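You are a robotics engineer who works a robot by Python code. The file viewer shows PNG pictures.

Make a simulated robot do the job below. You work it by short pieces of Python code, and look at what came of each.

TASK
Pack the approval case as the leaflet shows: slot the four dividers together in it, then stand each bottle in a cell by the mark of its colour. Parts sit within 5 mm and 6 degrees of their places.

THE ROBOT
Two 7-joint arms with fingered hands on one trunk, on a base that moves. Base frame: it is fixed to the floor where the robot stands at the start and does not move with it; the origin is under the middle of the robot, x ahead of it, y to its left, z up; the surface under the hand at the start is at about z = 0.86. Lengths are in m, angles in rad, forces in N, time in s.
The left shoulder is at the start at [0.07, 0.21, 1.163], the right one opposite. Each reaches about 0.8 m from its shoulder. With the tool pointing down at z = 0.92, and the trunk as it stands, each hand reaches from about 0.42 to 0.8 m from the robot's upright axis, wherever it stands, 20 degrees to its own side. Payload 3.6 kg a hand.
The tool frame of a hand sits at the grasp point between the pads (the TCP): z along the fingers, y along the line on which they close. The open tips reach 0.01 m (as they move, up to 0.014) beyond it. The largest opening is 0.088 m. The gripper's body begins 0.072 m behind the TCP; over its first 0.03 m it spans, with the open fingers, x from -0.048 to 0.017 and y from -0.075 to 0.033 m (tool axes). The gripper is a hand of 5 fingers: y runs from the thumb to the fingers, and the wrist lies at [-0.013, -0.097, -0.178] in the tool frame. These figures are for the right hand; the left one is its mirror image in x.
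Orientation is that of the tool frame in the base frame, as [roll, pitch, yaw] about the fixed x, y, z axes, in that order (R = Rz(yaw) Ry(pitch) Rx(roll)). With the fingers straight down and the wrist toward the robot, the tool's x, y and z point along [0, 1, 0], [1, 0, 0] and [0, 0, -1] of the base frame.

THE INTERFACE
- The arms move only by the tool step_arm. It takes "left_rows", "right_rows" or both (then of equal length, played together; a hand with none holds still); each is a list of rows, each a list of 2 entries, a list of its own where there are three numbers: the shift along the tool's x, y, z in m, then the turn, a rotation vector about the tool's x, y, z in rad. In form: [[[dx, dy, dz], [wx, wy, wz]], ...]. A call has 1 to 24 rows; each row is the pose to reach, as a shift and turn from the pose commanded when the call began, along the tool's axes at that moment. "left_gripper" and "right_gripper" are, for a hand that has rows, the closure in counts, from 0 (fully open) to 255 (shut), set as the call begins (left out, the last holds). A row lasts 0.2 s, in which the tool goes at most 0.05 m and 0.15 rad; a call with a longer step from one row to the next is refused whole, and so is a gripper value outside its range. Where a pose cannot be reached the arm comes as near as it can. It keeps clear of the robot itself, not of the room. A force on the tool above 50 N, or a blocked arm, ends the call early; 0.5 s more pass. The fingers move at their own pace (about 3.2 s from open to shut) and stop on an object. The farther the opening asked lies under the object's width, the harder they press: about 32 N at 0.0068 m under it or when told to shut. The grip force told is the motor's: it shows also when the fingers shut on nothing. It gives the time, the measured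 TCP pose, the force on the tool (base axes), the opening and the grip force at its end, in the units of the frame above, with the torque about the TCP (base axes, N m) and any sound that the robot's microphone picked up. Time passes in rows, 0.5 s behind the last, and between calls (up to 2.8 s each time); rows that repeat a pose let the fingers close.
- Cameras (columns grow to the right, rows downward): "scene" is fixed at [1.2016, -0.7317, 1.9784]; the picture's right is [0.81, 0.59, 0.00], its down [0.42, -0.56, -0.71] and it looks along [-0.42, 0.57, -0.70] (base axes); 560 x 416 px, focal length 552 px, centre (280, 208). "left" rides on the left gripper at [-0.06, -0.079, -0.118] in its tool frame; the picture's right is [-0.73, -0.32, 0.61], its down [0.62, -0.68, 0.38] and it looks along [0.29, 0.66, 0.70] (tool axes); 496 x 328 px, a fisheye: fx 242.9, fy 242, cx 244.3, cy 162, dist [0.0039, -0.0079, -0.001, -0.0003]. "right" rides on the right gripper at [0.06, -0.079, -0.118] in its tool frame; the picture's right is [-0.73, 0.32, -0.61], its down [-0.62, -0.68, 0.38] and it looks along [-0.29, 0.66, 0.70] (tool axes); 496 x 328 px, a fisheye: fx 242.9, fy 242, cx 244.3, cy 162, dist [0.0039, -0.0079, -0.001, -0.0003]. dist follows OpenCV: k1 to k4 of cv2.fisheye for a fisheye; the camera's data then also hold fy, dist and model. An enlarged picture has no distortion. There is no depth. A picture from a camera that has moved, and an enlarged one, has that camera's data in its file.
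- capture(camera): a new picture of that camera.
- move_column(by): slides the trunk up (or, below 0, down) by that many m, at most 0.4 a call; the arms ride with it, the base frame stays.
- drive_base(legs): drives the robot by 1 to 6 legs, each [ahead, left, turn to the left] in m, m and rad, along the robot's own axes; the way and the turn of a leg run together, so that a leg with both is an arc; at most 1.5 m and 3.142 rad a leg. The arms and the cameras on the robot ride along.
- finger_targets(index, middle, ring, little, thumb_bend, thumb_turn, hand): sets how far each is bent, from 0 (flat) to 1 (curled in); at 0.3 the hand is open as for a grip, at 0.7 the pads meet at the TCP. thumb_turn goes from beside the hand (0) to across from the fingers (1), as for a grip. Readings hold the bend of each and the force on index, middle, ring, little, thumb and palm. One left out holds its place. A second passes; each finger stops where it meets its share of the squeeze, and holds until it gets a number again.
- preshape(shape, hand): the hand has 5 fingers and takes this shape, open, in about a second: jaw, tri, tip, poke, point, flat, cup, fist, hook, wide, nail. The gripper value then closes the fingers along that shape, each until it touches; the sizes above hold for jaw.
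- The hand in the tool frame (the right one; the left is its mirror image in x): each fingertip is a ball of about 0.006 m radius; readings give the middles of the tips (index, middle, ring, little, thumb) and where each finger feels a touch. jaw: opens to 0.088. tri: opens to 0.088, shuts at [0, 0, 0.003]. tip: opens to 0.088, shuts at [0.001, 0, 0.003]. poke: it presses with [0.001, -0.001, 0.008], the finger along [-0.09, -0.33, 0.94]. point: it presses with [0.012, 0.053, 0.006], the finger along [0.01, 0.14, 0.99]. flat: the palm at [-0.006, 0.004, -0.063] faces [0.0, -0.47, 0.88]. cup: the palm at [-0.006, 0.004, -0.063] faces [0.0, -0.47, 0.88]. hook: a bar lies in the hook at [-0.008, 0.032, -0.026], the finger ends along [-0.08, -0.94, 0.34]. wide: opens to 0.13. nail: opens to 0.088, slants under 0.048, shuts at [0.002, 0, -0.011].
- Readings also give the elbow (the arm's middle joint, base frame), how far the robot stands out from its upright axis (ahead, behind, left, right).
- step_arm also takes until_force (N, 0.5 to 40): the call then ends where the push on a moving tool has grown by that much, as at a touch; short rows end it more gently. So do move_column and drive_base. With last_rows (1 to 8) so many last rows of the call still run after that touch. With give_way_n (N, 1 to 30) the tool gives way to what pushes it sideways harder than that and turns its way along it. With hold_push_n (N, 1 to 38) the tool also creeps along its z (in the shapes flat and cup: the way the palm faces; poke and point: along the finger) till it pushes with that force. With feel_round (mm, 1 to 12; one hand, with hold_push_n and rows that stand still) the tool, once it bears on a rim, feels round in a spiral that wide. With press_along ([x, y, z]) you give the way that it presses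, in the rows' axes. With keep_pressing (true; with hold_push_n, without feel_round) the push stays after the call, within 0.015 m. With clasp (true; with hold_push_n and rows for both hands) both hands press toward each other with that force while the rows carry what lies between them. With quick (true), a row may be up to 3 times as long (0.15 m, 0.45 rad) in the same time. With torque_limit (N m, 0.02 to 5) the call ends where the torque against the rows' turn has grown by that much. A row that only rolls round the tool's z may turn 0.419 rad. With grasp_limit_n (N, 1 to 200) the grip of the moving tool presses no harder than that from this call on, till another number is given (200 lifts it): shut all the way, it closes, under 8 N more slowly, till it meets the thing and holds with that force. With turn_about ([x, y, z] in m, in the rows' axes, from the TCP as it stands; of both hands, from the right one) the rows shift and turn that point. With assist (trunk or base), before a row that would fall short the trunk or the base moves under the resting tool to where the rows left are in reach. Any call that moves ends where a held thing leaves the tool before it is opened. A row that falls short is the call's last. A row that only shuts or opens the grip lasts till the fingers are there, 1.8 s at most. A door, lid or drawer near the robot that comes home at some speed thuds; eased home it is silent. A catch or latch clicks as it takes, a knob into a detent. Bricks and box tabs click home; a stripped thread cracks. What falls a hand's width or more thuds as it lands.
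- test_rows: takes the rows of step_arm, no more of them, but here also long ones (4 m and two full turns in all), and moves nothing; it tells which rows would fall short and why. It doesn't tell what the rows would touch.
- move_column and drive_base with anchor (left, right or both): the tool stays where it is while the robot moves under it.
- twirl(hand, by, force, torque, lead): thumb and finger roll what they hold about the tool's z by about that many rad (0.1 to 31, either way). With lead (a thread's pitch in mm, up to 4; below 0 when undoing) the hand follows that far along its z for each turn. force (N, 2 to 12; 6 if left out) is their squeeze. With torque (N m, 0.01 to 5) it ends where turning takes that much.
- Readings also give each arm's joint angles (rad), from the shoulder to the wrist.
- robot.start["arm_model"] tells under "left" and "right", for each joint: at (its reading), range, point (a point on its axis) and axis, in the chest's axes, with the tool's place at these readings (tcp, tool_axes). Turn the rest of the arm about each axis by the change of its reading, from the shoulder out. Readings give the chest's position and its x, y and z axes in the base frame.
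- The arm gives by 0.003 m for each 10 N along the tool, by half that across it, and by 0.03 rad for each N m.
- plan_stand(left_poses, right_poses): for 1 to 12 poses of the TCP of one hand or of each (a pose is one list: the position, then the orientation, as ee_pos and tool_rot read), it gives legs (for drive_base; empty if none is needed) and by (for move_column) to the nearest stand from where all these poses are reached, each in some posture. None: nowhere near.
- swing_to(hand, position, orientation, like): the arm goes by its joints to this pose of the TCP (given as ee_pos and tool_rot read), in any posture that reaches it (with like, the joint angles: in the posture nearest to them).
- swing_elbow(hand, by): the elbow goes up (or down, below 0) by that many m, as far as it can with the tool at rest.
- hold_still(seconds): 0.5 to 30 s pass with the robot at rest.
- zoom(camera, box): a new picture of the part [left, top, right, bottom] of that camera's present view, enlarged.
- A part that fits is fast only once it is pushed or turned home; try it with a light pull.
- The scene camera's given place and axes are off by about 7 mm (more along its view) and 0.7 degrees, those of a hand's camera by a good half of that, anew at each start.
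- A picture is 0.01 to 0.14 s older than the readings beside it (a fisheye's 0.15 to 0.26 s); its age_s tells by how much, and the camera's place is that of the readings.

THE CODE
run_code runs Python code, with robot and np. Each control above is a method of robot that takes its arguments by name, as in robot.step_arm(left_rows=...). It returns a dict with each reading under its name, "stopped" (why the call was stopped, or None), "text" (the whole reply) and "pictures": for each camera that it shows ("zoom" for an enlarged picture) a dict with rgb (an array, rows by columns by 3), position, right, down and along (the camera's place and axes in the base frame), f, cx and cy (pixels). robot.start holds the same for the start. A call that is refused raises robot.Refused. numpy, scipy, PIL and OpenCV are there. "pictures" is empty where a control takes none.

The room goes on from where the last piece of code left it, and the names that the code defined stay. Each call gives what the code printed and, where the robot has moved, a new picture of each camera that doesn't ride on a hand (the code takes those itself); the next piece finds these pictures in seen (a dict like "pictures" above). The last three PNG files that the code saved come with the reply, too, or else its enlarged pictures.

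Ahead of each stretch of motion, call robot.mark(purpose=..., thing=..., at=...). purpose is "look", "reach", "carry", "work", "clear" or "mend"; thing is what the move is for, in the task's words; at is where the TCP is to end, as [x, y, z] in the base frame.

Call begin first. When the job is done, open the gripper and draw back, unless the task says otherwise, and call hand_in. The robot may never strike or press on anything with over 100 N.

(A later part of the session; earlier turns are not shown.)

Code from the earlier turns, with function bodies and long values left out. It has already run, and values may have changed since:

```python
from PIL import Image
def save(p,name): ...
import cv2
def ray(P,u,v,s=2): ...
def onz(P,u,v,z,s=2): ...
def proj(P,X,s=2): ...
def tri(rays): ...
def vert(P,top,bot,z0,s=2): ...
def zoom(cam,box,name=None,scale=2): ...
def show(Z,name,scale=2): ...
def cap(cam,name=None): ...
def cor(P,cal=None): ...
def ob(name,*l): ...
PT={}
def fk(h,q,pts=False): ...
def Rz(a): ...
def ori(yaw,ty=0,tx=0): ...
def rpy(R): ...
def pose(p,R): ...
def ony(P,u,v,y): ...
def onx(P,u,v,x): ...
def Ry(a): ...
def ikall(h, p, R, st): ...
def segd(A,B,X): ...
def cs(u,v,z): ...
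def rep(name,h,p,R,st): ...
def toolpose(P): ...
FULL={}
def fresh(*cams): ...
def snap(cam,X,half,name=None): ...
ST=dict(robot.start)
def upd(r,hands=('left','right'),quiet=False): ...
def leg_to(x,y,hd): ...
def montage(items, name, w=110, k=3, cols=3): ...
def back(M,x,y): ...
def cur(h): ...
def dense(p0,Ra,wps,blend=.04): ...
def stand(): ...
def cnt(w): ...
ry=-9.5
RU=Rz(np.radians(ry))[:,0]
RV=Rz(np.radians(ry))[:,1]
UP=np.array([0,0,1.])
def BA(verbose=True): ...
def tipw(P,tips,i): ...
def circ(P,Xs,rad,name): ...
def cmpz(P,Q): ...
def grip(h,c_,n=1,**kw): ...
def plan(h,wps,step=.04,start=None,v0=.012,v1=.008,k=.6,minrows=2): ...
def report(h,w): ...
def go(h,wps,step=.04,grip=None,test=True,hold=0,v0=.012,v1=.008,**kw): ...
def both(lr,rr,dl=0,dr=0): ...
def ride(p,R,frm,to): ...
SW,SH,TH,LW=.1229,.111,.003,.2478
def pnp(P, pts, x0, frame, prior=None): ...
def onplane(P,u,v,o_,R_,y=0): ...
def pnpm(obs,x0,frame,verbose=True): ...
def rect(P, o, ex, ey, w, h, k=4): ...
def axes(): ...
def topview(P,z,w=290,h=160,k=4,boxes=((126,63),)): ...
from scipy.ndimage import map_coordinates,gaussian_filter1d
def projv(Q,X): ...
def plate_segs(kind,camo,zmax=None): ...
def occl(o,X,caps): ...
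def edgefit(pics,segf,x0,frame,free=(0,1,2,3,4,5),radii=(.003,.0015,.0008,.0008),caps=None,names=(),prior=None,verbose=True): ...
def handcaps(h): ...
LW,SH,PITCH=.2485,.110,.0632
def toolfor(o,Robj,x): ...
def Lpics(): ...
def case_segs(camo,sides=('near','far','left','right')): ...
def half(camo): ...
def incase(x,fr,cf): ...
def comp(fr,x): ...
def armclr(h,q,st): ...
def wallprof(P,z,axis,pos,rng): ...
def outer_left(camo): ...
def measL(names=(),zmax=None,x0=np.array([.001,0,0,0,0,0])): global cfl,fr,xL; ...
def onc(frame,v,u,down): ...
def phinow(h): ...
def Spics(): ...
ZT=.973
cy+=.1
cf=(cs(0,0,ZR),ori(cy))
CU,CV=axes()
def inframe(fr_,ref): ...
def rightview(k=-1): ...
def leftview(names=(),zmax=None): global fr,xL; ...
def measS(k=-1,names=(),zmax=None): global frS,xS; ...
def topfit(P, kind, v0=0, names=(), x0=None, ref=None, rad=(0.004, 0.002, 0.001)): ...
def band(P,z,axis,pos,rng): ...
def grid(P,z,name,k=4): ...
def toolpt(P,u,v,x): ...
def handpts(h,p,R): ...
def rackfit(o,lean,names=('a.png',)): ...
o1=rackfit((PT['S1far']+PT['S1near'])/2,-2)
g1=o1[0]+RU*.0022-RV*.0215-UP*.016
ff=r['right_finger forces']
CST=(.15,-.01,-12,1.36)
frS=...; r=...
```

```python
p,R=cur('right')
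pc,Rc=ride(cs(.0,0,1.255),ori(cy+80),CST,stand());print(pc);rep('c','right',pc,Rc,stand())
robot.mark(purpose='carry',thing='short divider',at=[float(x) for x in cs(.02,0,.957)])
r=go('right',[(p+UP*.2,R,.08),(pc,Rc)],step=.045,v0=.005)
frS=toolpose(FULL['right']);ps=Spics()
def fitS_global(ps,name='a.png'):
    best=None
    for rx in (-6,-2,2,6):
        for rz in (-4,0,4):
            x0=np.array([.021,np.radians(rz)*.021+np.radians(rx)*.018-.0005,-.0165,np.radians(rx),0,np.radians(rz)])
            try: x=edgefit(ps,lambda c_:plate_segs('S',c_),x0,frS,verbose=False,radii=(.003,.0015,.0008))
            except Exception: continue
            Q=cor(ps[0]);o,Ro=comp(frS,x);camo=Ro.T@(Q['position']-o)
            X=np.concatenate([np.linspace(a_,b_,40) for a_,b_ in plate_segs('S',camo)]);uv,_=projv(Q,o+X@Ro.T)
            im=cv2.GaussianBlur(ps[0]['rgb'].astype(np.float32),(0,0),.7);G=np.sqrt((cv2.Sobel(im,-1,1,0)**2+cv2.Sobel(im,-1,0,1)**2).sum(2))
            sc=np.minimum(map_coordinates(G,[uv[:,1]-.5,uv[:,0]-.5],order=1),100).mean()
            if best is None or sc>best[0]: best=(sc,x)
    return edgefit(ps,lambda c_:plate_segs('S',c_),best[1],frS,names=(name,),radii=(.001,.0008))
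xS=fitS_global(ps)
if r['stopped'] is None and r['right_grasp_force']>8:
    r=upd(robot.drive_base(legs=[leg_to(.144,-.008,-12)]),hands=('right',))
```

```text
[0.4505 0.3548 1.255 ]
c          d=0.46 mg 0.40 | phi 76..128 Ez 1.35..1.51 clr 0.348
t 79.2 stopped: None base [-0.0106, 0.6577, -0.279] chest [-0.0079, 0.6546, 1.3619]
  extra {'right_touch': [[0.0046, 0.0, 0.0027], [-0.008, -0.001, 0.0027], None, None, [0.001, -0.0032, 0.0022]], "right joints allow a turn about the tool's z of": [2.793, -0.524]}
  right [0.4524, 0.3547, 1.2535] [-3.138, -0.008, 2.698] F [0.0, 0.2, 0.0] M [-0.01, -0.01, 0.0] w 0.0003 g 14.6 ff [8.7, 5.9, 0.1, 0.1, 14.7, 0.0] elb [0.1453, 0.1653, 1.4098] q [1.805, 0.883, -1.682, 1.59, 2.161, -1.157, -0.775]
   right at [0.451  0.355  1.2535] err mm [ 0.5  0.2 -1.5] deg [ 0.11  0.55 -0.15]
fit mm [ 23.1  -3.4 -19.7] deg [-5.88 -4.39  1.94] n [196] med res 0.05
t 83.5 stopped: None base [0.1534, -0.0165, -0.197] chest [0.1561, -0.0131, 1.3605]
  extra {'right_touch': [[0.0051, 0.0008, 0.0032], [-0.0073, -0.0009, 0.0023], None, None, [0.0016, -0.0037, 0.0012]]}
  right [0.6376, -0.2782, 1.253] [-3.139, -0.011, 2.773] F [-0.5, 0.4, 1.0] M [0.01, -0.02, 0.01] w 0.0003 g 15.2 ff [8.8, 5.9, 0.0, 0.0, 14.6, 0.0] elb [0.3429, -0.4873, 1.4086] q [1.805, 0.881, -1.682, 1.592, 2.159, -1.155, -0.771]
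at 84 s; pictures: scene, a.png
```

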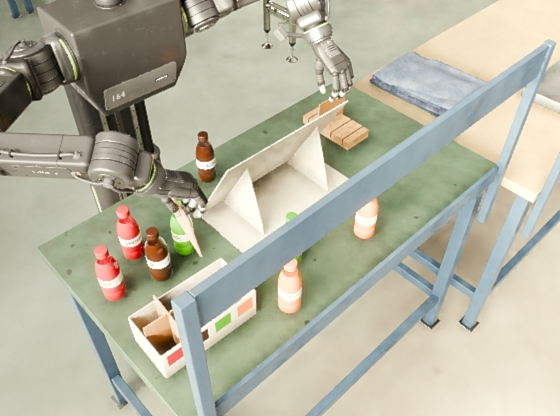

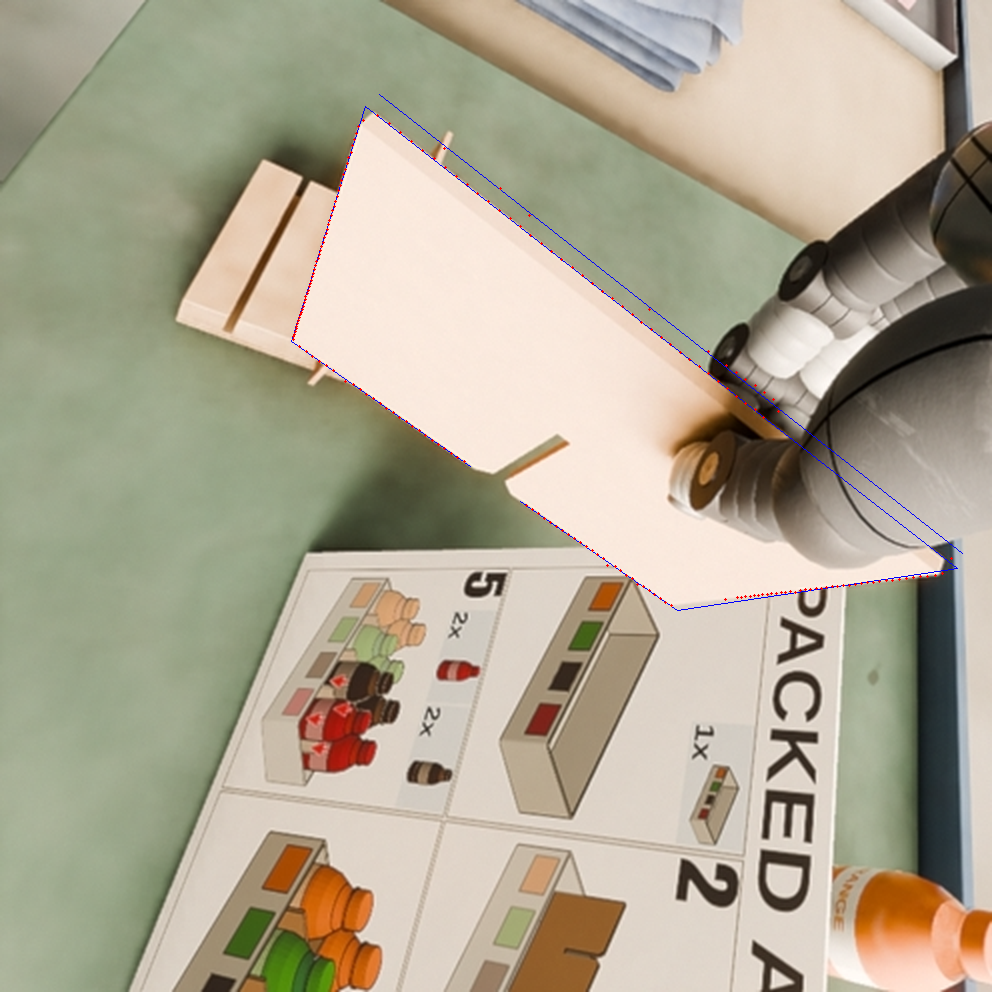

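```python
_ps=plate_segs
def plate_segs(kind,camo,zmax=None):
    S=_ps(kind,camo,zmax)
    if kind=='S':
        S.pop(1);n=np.sign(camo[1])*TH/2
        if zmax is None: S.append(((.00185,n,.057),(.00185,n,.1)))
    return S
fresh('left','right','scene');frS=toolpose(FULL['right']);ps=Spics()
xS=fitS_global(ps)
```

```text
fit mm [ 22.5  -3.6 -15.6] deg [-6.87 -3.96  1.76] n [212] med res 0.05
at 84 s; pictures: a.png
```

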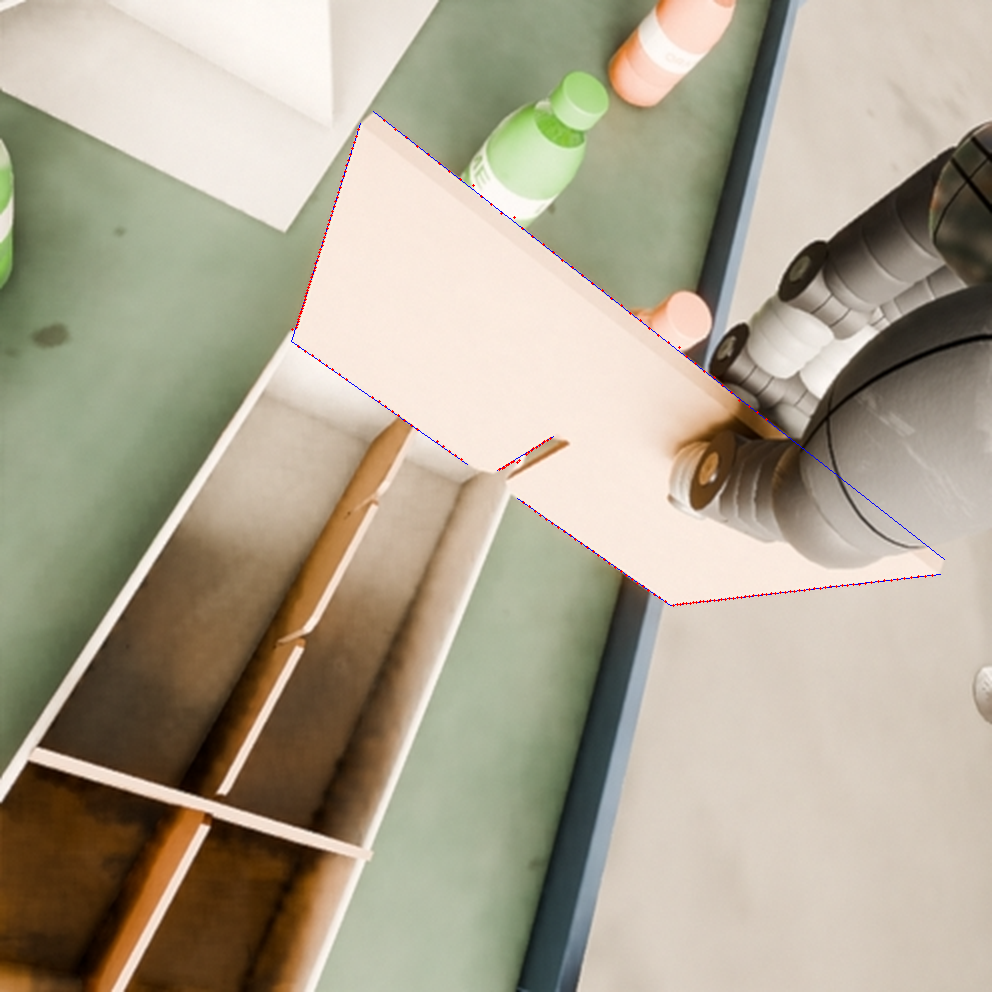

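```python
HU=.0648;HV=.1276
xt=xS.copy();xt[3]-=np.radians(.6)
w=toolfor(cs(0,0,ZT+SH+.008),ori(cy+90),xt);rep('hover','right',*w,stand());rep('down','right',*toolfor(cs(0,0,ZT),ori(cy+90),xt),stand())
r=go('right',[(w[0]+UP*.06,w[1],.05),w])
def localcase(P,vmax,names=()):
    def sg(camo):
        S=[]
        for side in ('near','far'):
            a_,b_=case_segs(camo,(side,))[0];S.append((a_,np.array([vmax,b_[1],b_[2]])))
        return S+case_segs(camo,('right',))[:1]
    x=edgefit([P],sg,np.zeros(6),cf,free=(0,1,2,5),radii=(.0025,.0015,.001),names=names,prior=lambda x:x[:3]*200)
    return comp(cf,x)
def measS(k,names=('a.png','b.png'),zmax=None):
    global xS,frS,cfl
    fresh('left','right');frS=toolpose(FULL['right'])
    xS=edgefit(Spics(),lambda c_:plate_segs('S',c_,zmax),xS,frS,names=names[:1],radii=(.002,.0012,.0008))
    P=snap('right',cs(0,(k*PITCH-.128)/2,.96),.1 if k==0 else .11)
    cfl=localcase(P,k*PITCH-.005,names[1:]);inframe(comp(frS,xS),cfl)
    Q=dict(P);Q['position']=P['position']+(cf[0]-cfl[0])
    print(' L top',band(Q,ZT,'u',0,(k*PITCH-.02,k*PITCH-.01)),' at slot 3',band(Q,ZT,'u',0,(-PITCH+.01,-PITCH+.02)),' S3',band(Q,ZT,'v',-PITCH,(-.016,-.010)))
    o_,Ro=comp(frS,xS);Pz=snap('right',o_+Ro@[0,0,.1],.03)
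    Image.fromarray(rect(Pz,o_+Ro@[0,-TH/2,.10],-Ro[:,0],Ro[:,2],60,100,8)).save('c.png')
    return Q
Q=measS(0)
```

```text
hover      d=0.51 mg 0.44 | phi 76..136 Ez 1.27..1.42 clr 0.371
down       d=0.54 mg 0.51 | phi 56..136 Ez 1.18..1.33 clr 0.335
t 85.5 stopped: None base [0.1534, -0.0166, -0.197] chest [0.1554, -0.0124, 1.361]
  extra {'right_touch': [[0.005, -0.0003, 0.0033], [-0.0074, -0.001, 0.0021], None, None, [0.001, -0.0027, 0.002]], "right joints allow a turn about the tool's z of": [2.967, -0.524]}
  right [0.6458, -0.2817, 1.0749] [-3.009, -0.072, 2.966] F [-0.4, 0.2, 0.3] M [-0.01, -0.01, -0.02] w 0.0003 g 14.7 ff [8.8, 5.9, 0.1, 0.1, 14.6, 0.1] elb [0.3941, -0.454, 1.3392] q [1.513, 0.71, -1.796, 1.358, 2.093, -1.093, -1.112]
   right at [ 0.6457 -0.2826  1.0743] err mm [-1.2  1.8  0.8] deg [-0.03  0.09  0.05]
fit mm [ 22.4  -3.7 -15.6] deg [-6.98 -3.96  1.75] n [216] med res 0.04
fit mm [0.1 0.2 0.3] deg [ 0.    0.   -0.16] n [177] med res 0.05
   top (v,u,down) [   1.3   -1.6 -143.2] bottom [  0.3  -1.8 -33.2] x [ 0.0015 -1.     -0.0013] z [-0.0095 -0.0013  1.    ]
 L top [(-10.2, 5.6), (-6.0, 6.1), (-1.6, 19.3), (1.8, 28.5)]  at slot 3 [(-11.1, 4.8), (-6.2, 3.8), (-2.4, 28.5), (1.1, 32.5)]  S3 [(-64.5, 36.3), (-63.2, 6.7), (-60.1, 41.9)]
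at 86 s; pictures: scene, a.png, b.png, c.png
```

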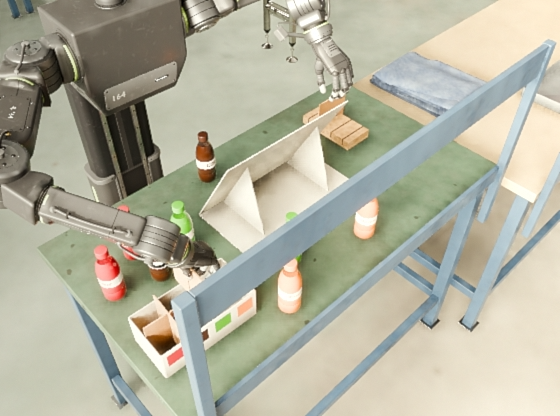

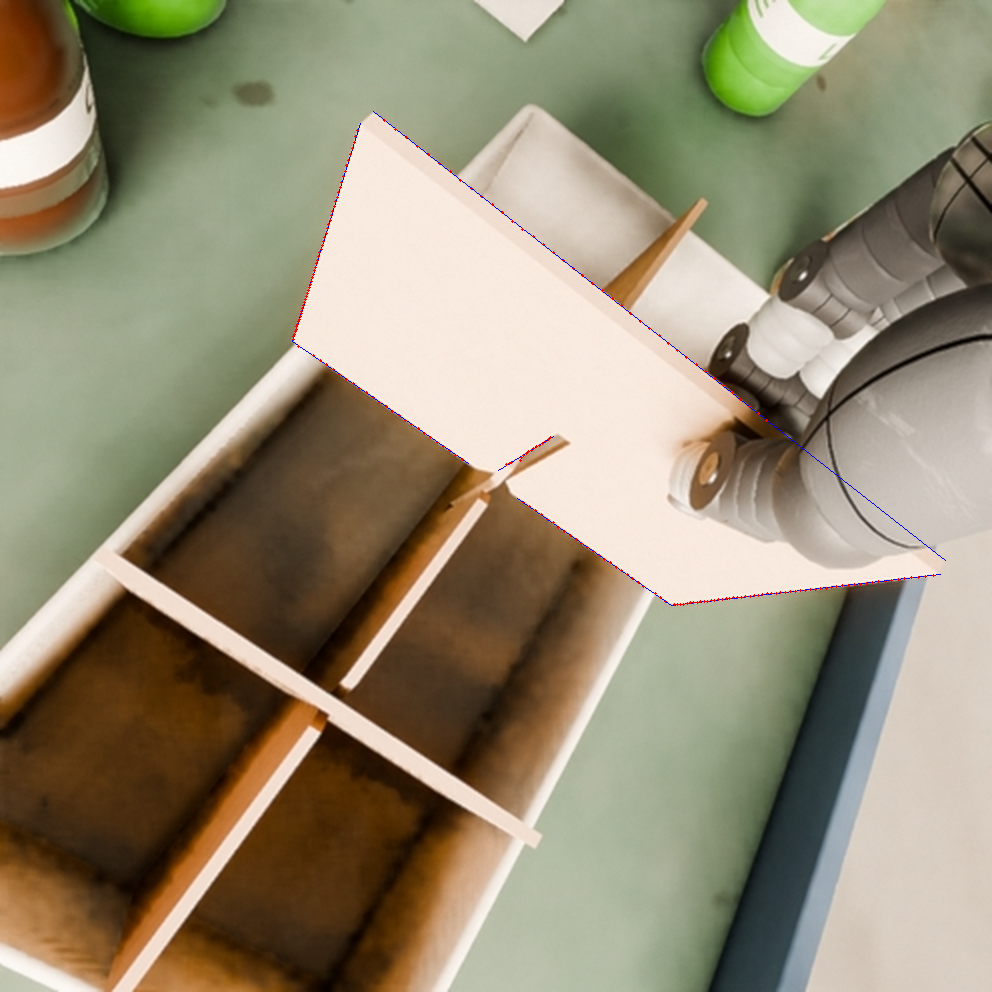

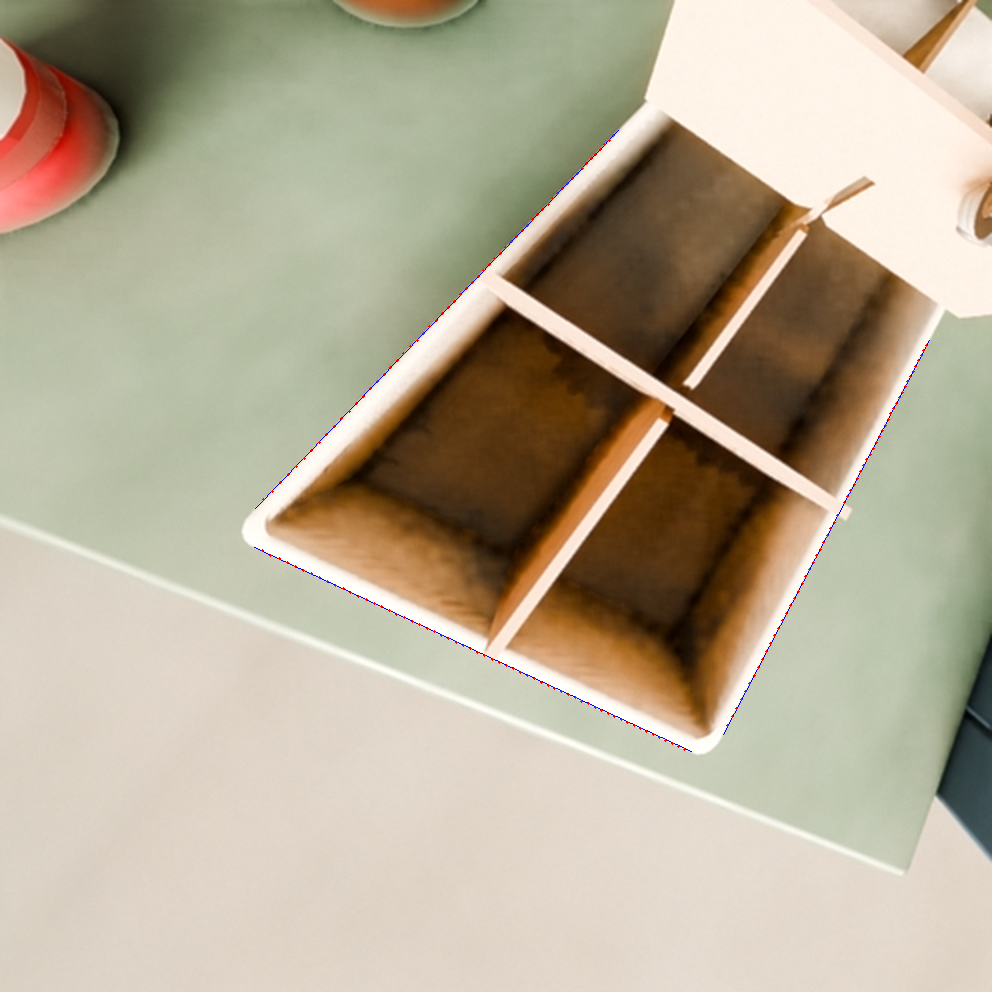

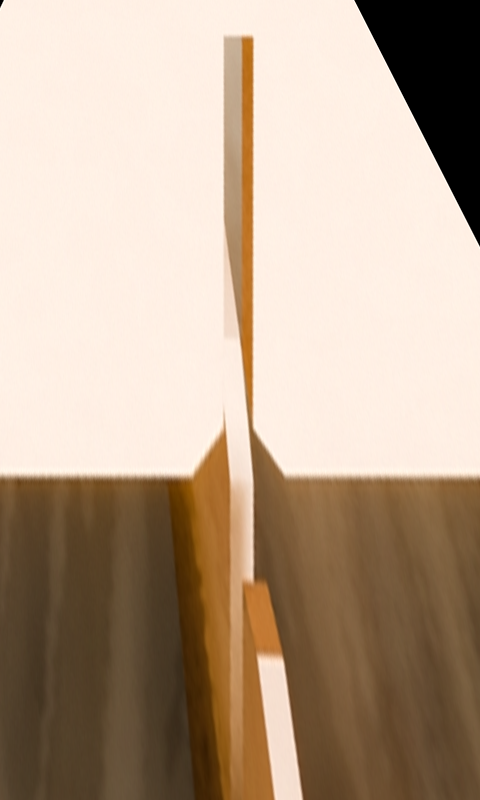

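```python
p,R=cur('right');d=CU*.0017-CV*.0001
robot.mark(purpose='work',thing='short divider',at=[float(x) for x in p-UP*.119])
r=go('right',[(p+d-UP*.005,R,.002),(p+d-UP*.029,R)],step=.005,until_force=4)
Q=measS(0)
```

```text
t 87.2 stopped: None base [0.1534, -0.0166, -0.197] chest [0.1551, -0.0125, 1.361]
  extra {'right_touch': [[0.005, -0.0002, 0.0032], [-0.0074, -0.0014, 0.0015], None, None, [0.0003, -0.0036, 0.0019]], "right joints allow a turn about the tool's z of": [0.698, -0.524]}
  right [0.6476, -0.2851, 1.0411] [-3.009, -0.072, 2.964] F [-0.6, -0.4, 1.0] M [-0.02, 0.03, 0.03] w 0.0003 g 15.1 ff [8.7, 6.0, 0.0, 0.0, 14.7, 0.1] elb [0.3939, -0.4491, 1.3241] q [1.442, 0.684, -1.787, 1.297, 2.079, -1.063, -1.162]
   right at [ 0.6467 -0.2857  1.0419] err mm [-0.7 -2.7 -3.4] deg [-0.03  0.16 -0.05]
fit mm [ 22.4  -3.7 -15.7] deg [-6.98 -4.    1.77] n [214] med res 0.04
fit mm [ 0.1 -1.8  2.5] deg [ 0.    0.   -0.17] n [177] med res 0.01
   top (v,u,down) [  -1.5    1.9 -113.1] bottom [-2.6  1.6 -3.1] x [ 0.0028 -1.     -0.0033] z [-0.0103 -0.0033  0.9999]
 L top [(-9.9, 2.7), (-5.5, 8.2), (-0.6, 17.2), (2.8, 28.7)]  at slot 3 [(-10.8, 4.8), (-4.2, 2.9), (-1.4, 27.2), (2.1, 31.6)]  S3 [(-65.3, 31.1), (-64.2, 7.5), (-60.1, 41.4)]
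at 87 s; pictures: scene, a.png, b.png, c.png
```

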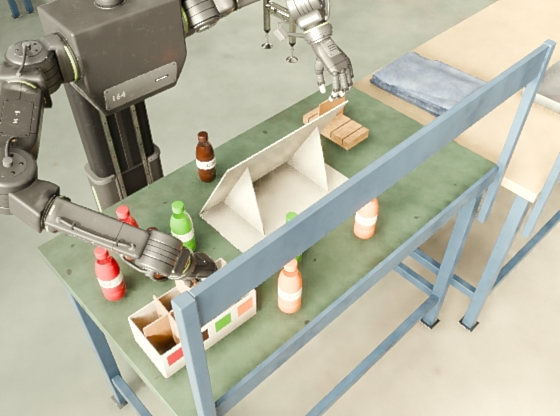

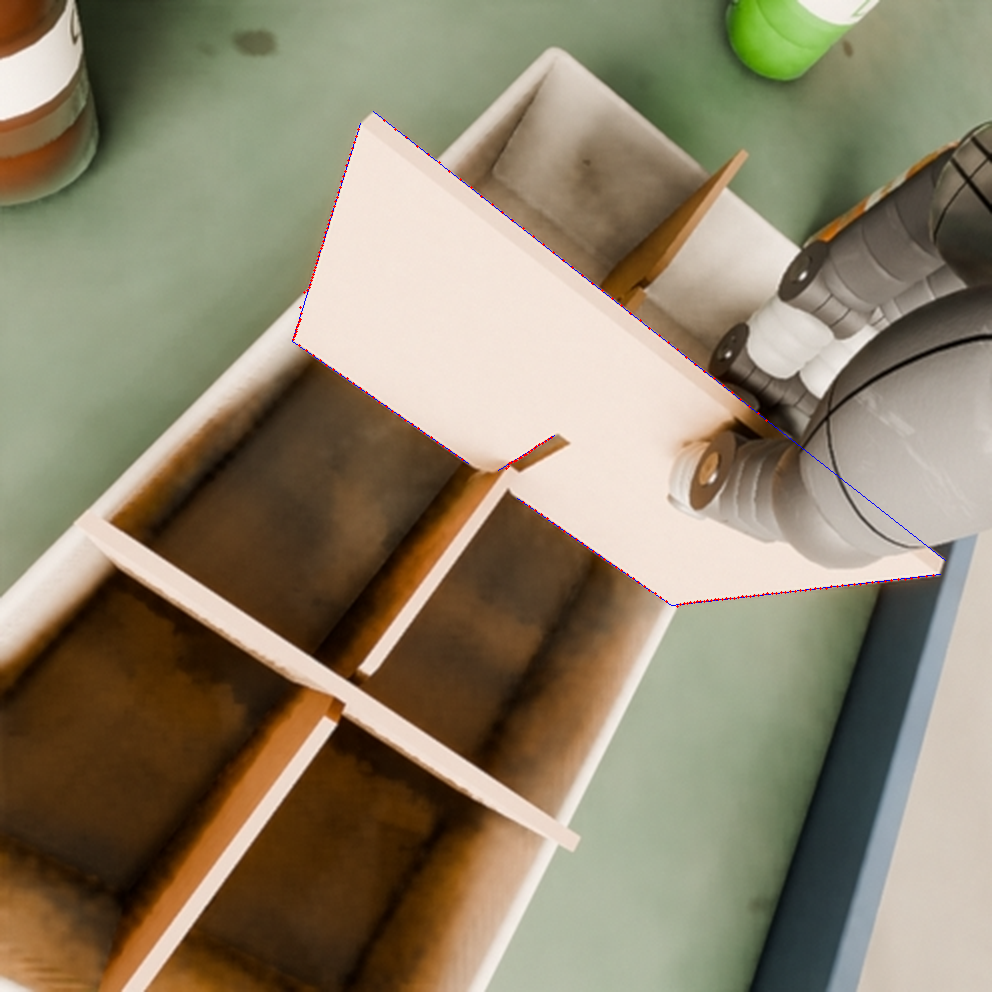

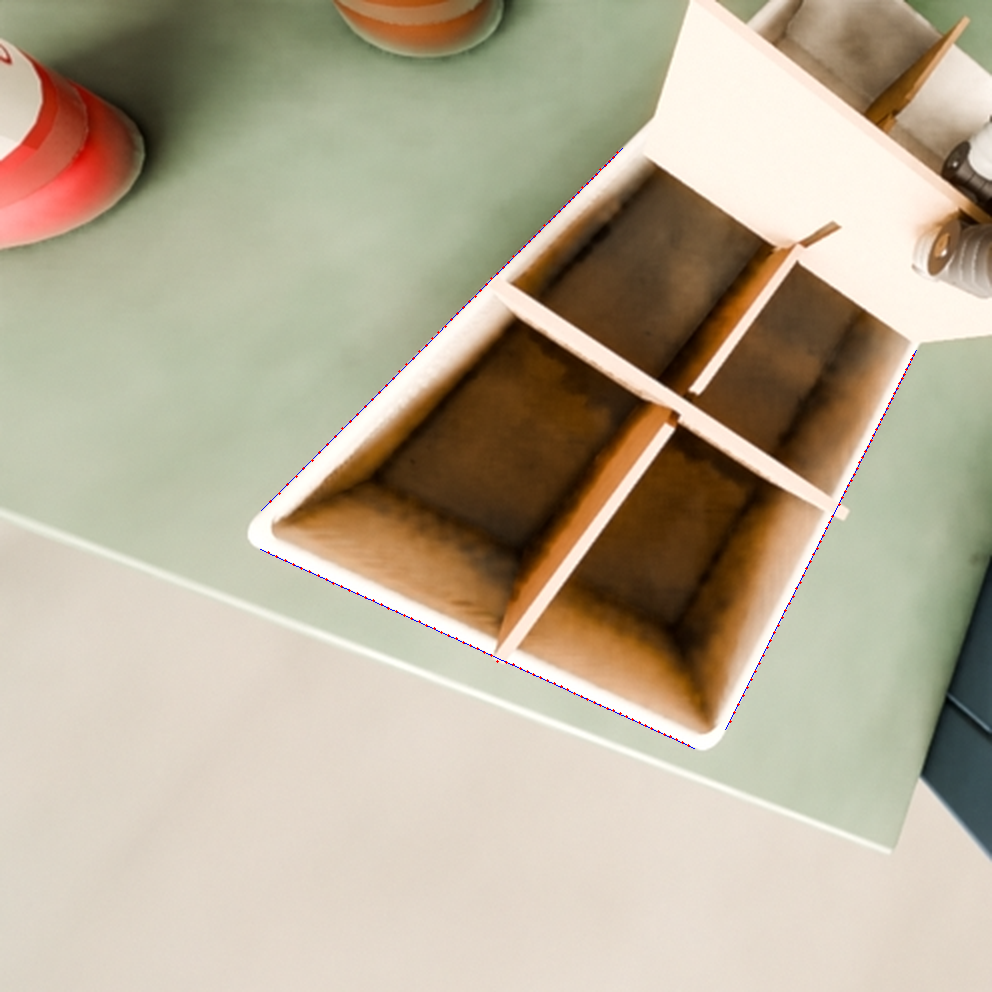

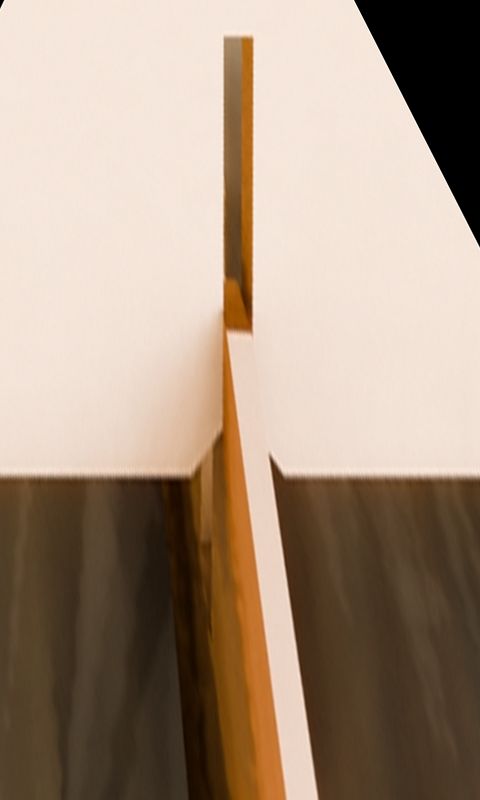

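```python
p,R=cur('right')
r=go('right',[(p-CU*.0015+CV*.001,R,.0005),(p-CU*.0015+CV*.0033,R)],step=.002)
Q=measS(0)
```

```text
t 88.1 stopped: None base [0.1534, -0.0166, -0.197] chest [0.1552, -0.0124, 1.361]
  extra {'right_touch': [[0.0045, 0.0004, 0.0026], [-0.0069, -0.0002, 0.0021], None, None, [0.0009, -0.0032, 0.0019]], "right joints allow a turn about the tool's z of": [0.698, -0.524]}
  right [0.6464, -0.2817, 1.0431] [-3.009, -0.072, 2.966] F [-0.2, 0.5, -0.6] M [0.0, -0.02, 0.0] w 0.0003 g 14.5 ff [8.7, 5.9, 0.0, 0.0, 14.7, 0.0] elb [0.3944, -0.4491, 1.3201] q [1.442, 0.679, -1.787, 1.3, 2.075, -1.059, -1.152]
   right at [ 0.6479 -0.2818  1.0436] err mm [2.  0.4 1.7] deg [-0.   -0.11 -0.07]
fit mm [ 22.8  -3.4 -15.3] deg [-6.54 -4.88  2.22] n [216] med res 0.05
fit mm [ 1.2 -0.1 -2.1] deg [ 0.    0.   -0.06] n [176] med res 0.05
   top (v,u,down) [   1.7    0.3 -109.8] bottom [-0.2  1.9  0.2] x [ 0.0085 -0.9999  0.0147] z [-0.0178  0.0146  0.9997]
 L top [(-5.3, 5.6), (-0.4, 13.9), (3.1, 21.9)]  at slot 3 [(-5.2, 2.6), (-1.4, 21.1), (2.2, 24.5)]  S3 [(-64.6, 29.3), (-60.1, 32.3)]
at 88 s; pictures: scene, a.png, b.png, c.png
```

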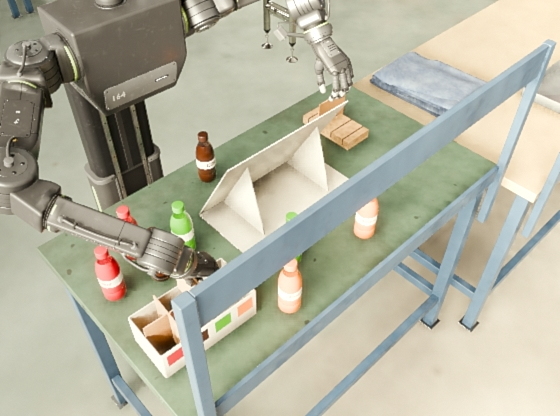

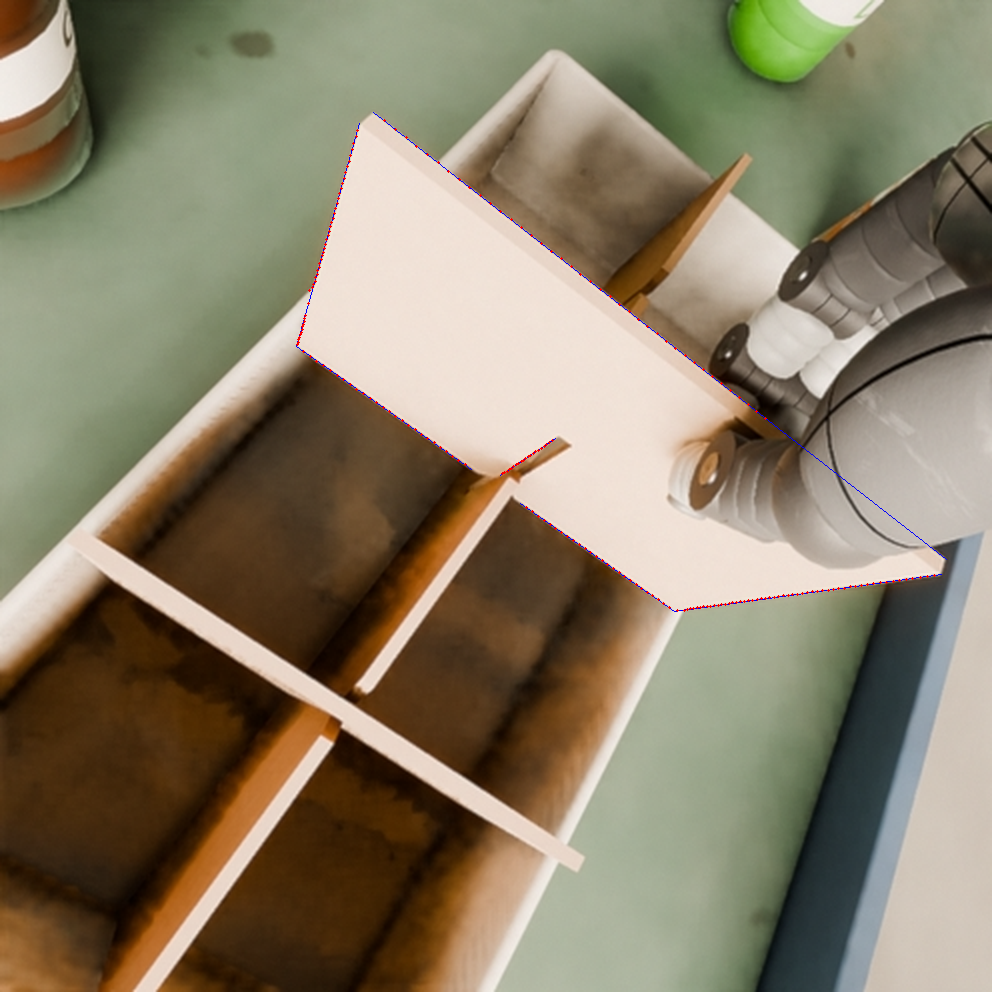

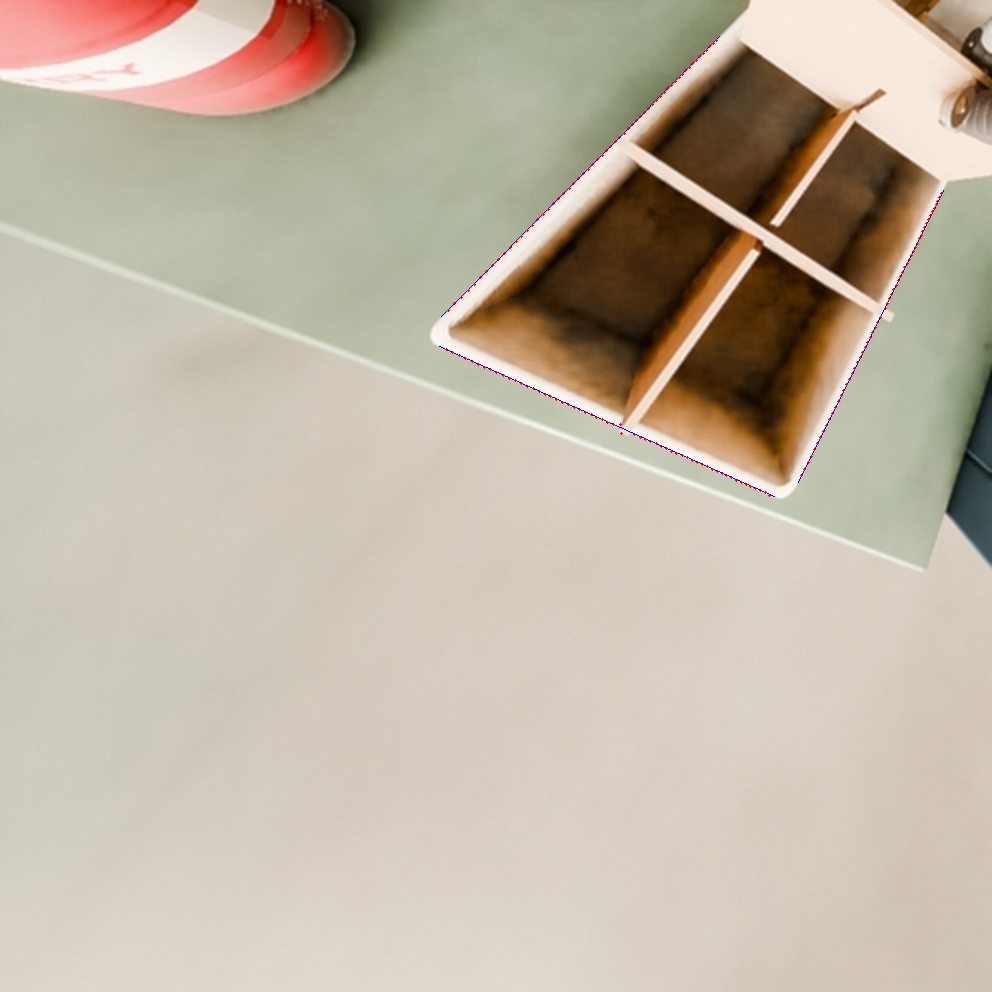

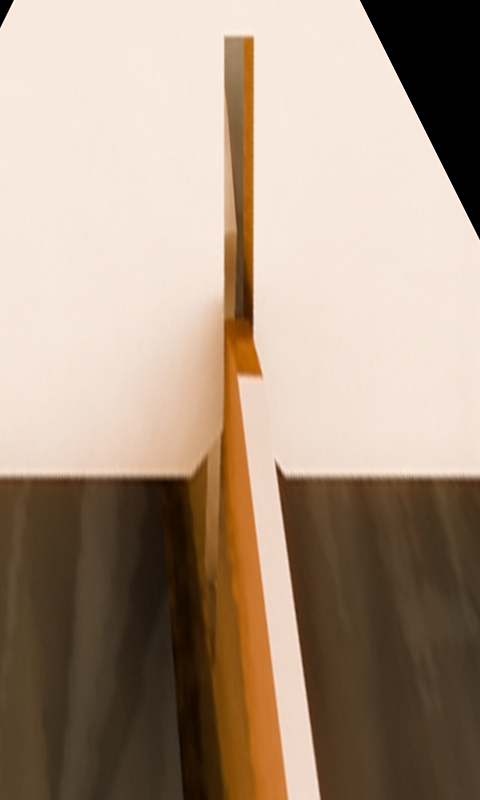

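```python
p,R=cur('right');d=-CU*.001+CV*.0005
r=go('right',[(p+d+UP*.002,R,.0003),(p+d-UP*.007,R)],step=.002,v0=.001,until_force=4)
Q=measS(0)
```

```text
t 89.8 stopped: None base [0.1534, -0.0166, -0.197] chest [0.1552, -0.0125, 1.361]
  extra {'right_touch': [[0.0046, 0.0001, 0.0032], [-0.0066, -0.0006, 0.0017], None, None, [0.0008, -0.0038, 0.002]], "right joints allow a turn about the tool's z of": [0.698, -0.524]}
  right [0.6462, -0.2822, 1.0367] [-3.009, -0.074, 2.964] F [0.3, -0.2, 0.2] M [-0.04, 0.02, 0.04] w 0.0003 g 14.7 ff [8.7, 5.8, 0.1, 0.1, 14.7, 0.0] elb [0.3934, -0.4501, 1.3164] q [1.429, 0.681, -1.785, 1.302, 2.068, -1.051, -1.154]
   right at [ 0.647  -0.2804  1.0366] err mm [-0.   0.6 -0. ] deg [-0.05  0.07  0.04]
fit mm [ 22.5  -3.5 -15.6] deg [-6.18 -4.32  1.86] n [216] med res 0.01
fit mm [0.5 1.  0.4] deg [ 0.    0.   -0.11] n [175] med res 0.0
   top (v,u,down) [   3.6   -1.7 -105.6] bottom [ 0.8 -1.4  4.4] x [ 0.0028 -1.      0.0034] z [-0.0251  0.0033  0.9997]
 L top [(-7.0, 5.1), (-1.9, 14.3), (1.6, 21.3)]  at slot 3 [(-6.5, 2.9), (-2.8, 21.5), (0.7, 24.2)]  S3 [(-63.9, 30.9), (-61.1, 2.7), (-59.9, 33.4)]
at 90 s; pictures: scene, a.png, b.png, c.png
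```

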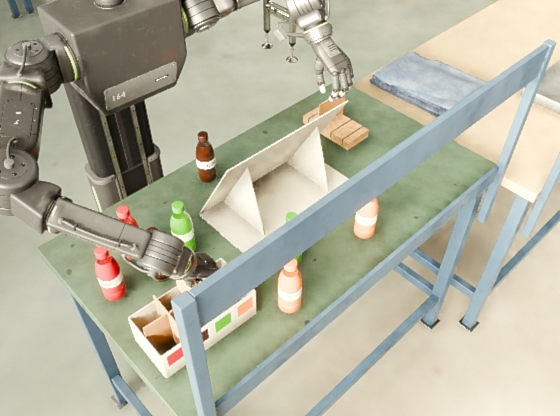

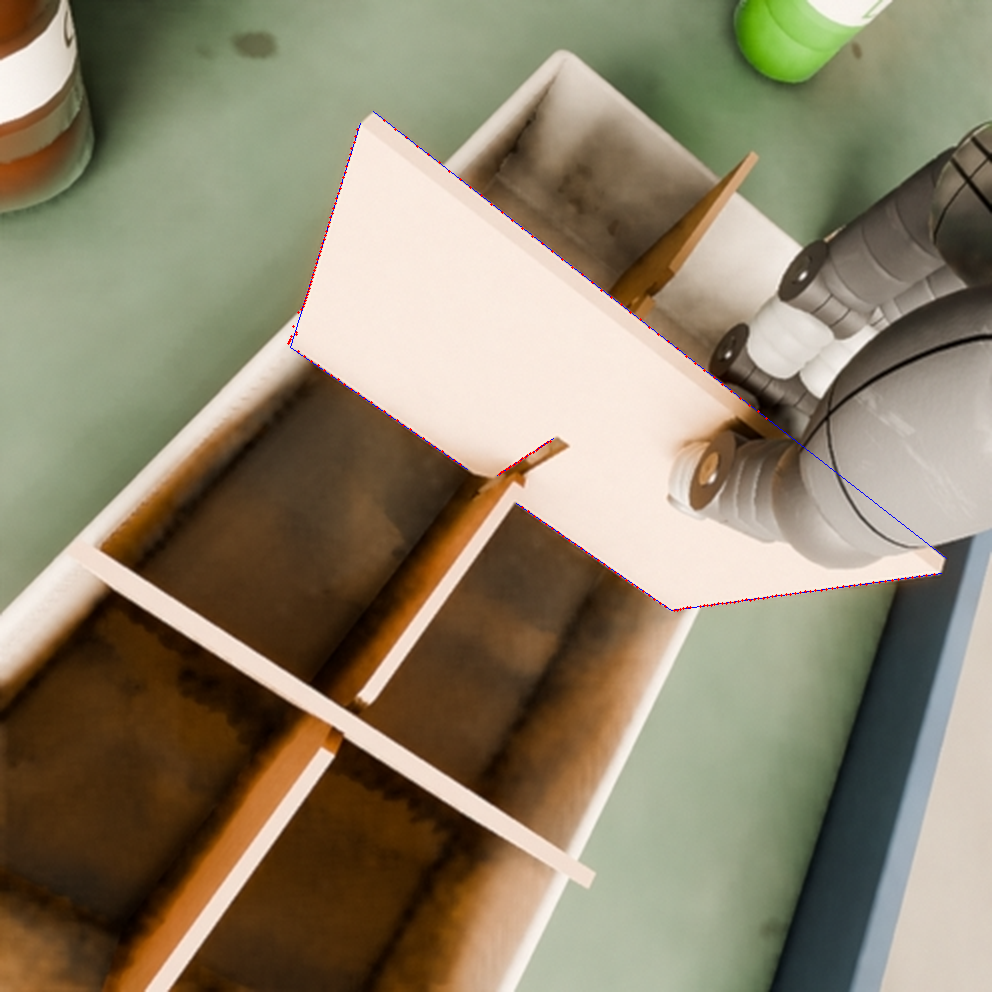

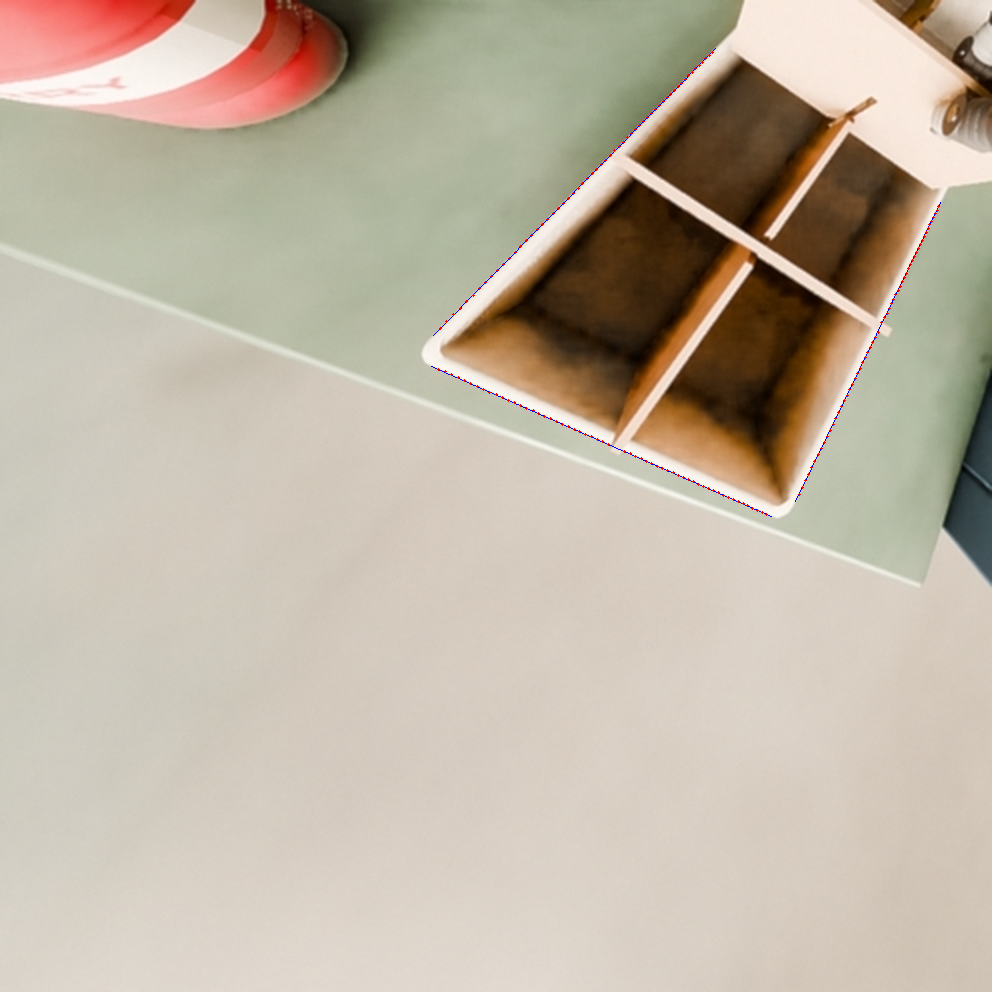

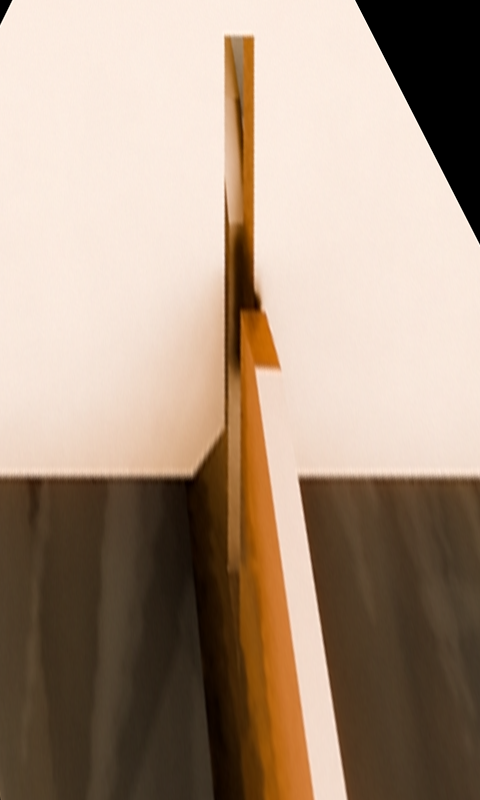

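```python
p,R=cur('right');d=CU*.0011-CV*.0022
r=go('right',[(p+d-UP*.012,R,.004),(p+d-UP*.084,R)],step=.005,v1=.001,until_force=3.5)
def after(k):
    global xS,frS
    fresh('left','right');frS=toolpose(FULL['right'])
    ps=Spics();show(ps[0],'a.png')
    P=snap('right',cs(0,k*PITCH-.02,ZT),.07)
    print(band(P,ZT,'v',k*PITCH,(-.056,-.050)),band(P,ZT,'v',k*PITCH,(-.016,-.010)),band(P,ZT,'v',k*PITCH,(.012,.018)))
    grid(P,ZT,'b.png')
after(0)
```

```text
t 94.2 stopped: stopped in row 19 (right hand): the force on the tool changed by as much as was asked; the commanded pose now lies on the row's line, as far along as the tool got base [0.1534, -0.0165, -0.197] chest [0.1552, -0.0123, 1.3608]
  extra {'right_touch': [[0.0056, -0.0011, 0.0022], [-0.0069, -0.0011, 0.0015], None, None, [0.0014, -0.0046, 0.0022]], "right joints allow a turn about the tool's z of": [0.524, -0.524], 'stopped in row 19 (right hand)': "the force on the tool changed by as much as was asked; the commanded pose now lies on the row's line, as far along as the tool got"}
  right [0.6488, -0.2849, 0.9567] [-3.009, -0.074, 2.966] F [-0.8, 0.5, 0.6] M [-0.04, 0.0, 0.02] w 0.0003 g 14.8 ff [9.1, 6.0, 0.0, 0.1, 14.7, 0.1] elb [0.3991, -0.4268, 1.2729] q [1.267, 0.585, -1.78, 1.1, 2.082, -0.983, -1.309]
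   right at [ 0.649  -0.2839  0.9571] err mm [ 1.3 -1.1  4.5] deg [ 0.11  0.   -0.06]
[(-0.1, 2.7), (3.2, 25.3)] [(3.1, 33.2)] [(-11.2, 4.1), (-8.0, 2.7), (-1.9, 3.6), (-0.4, 10.0), (2.8, 25.3), (4.8, 4.4), (6.9, 8.5), (9.4, 3.7), (10.6, 23.2)]
at 94 s; pictures: scene, a.png, b.png
```

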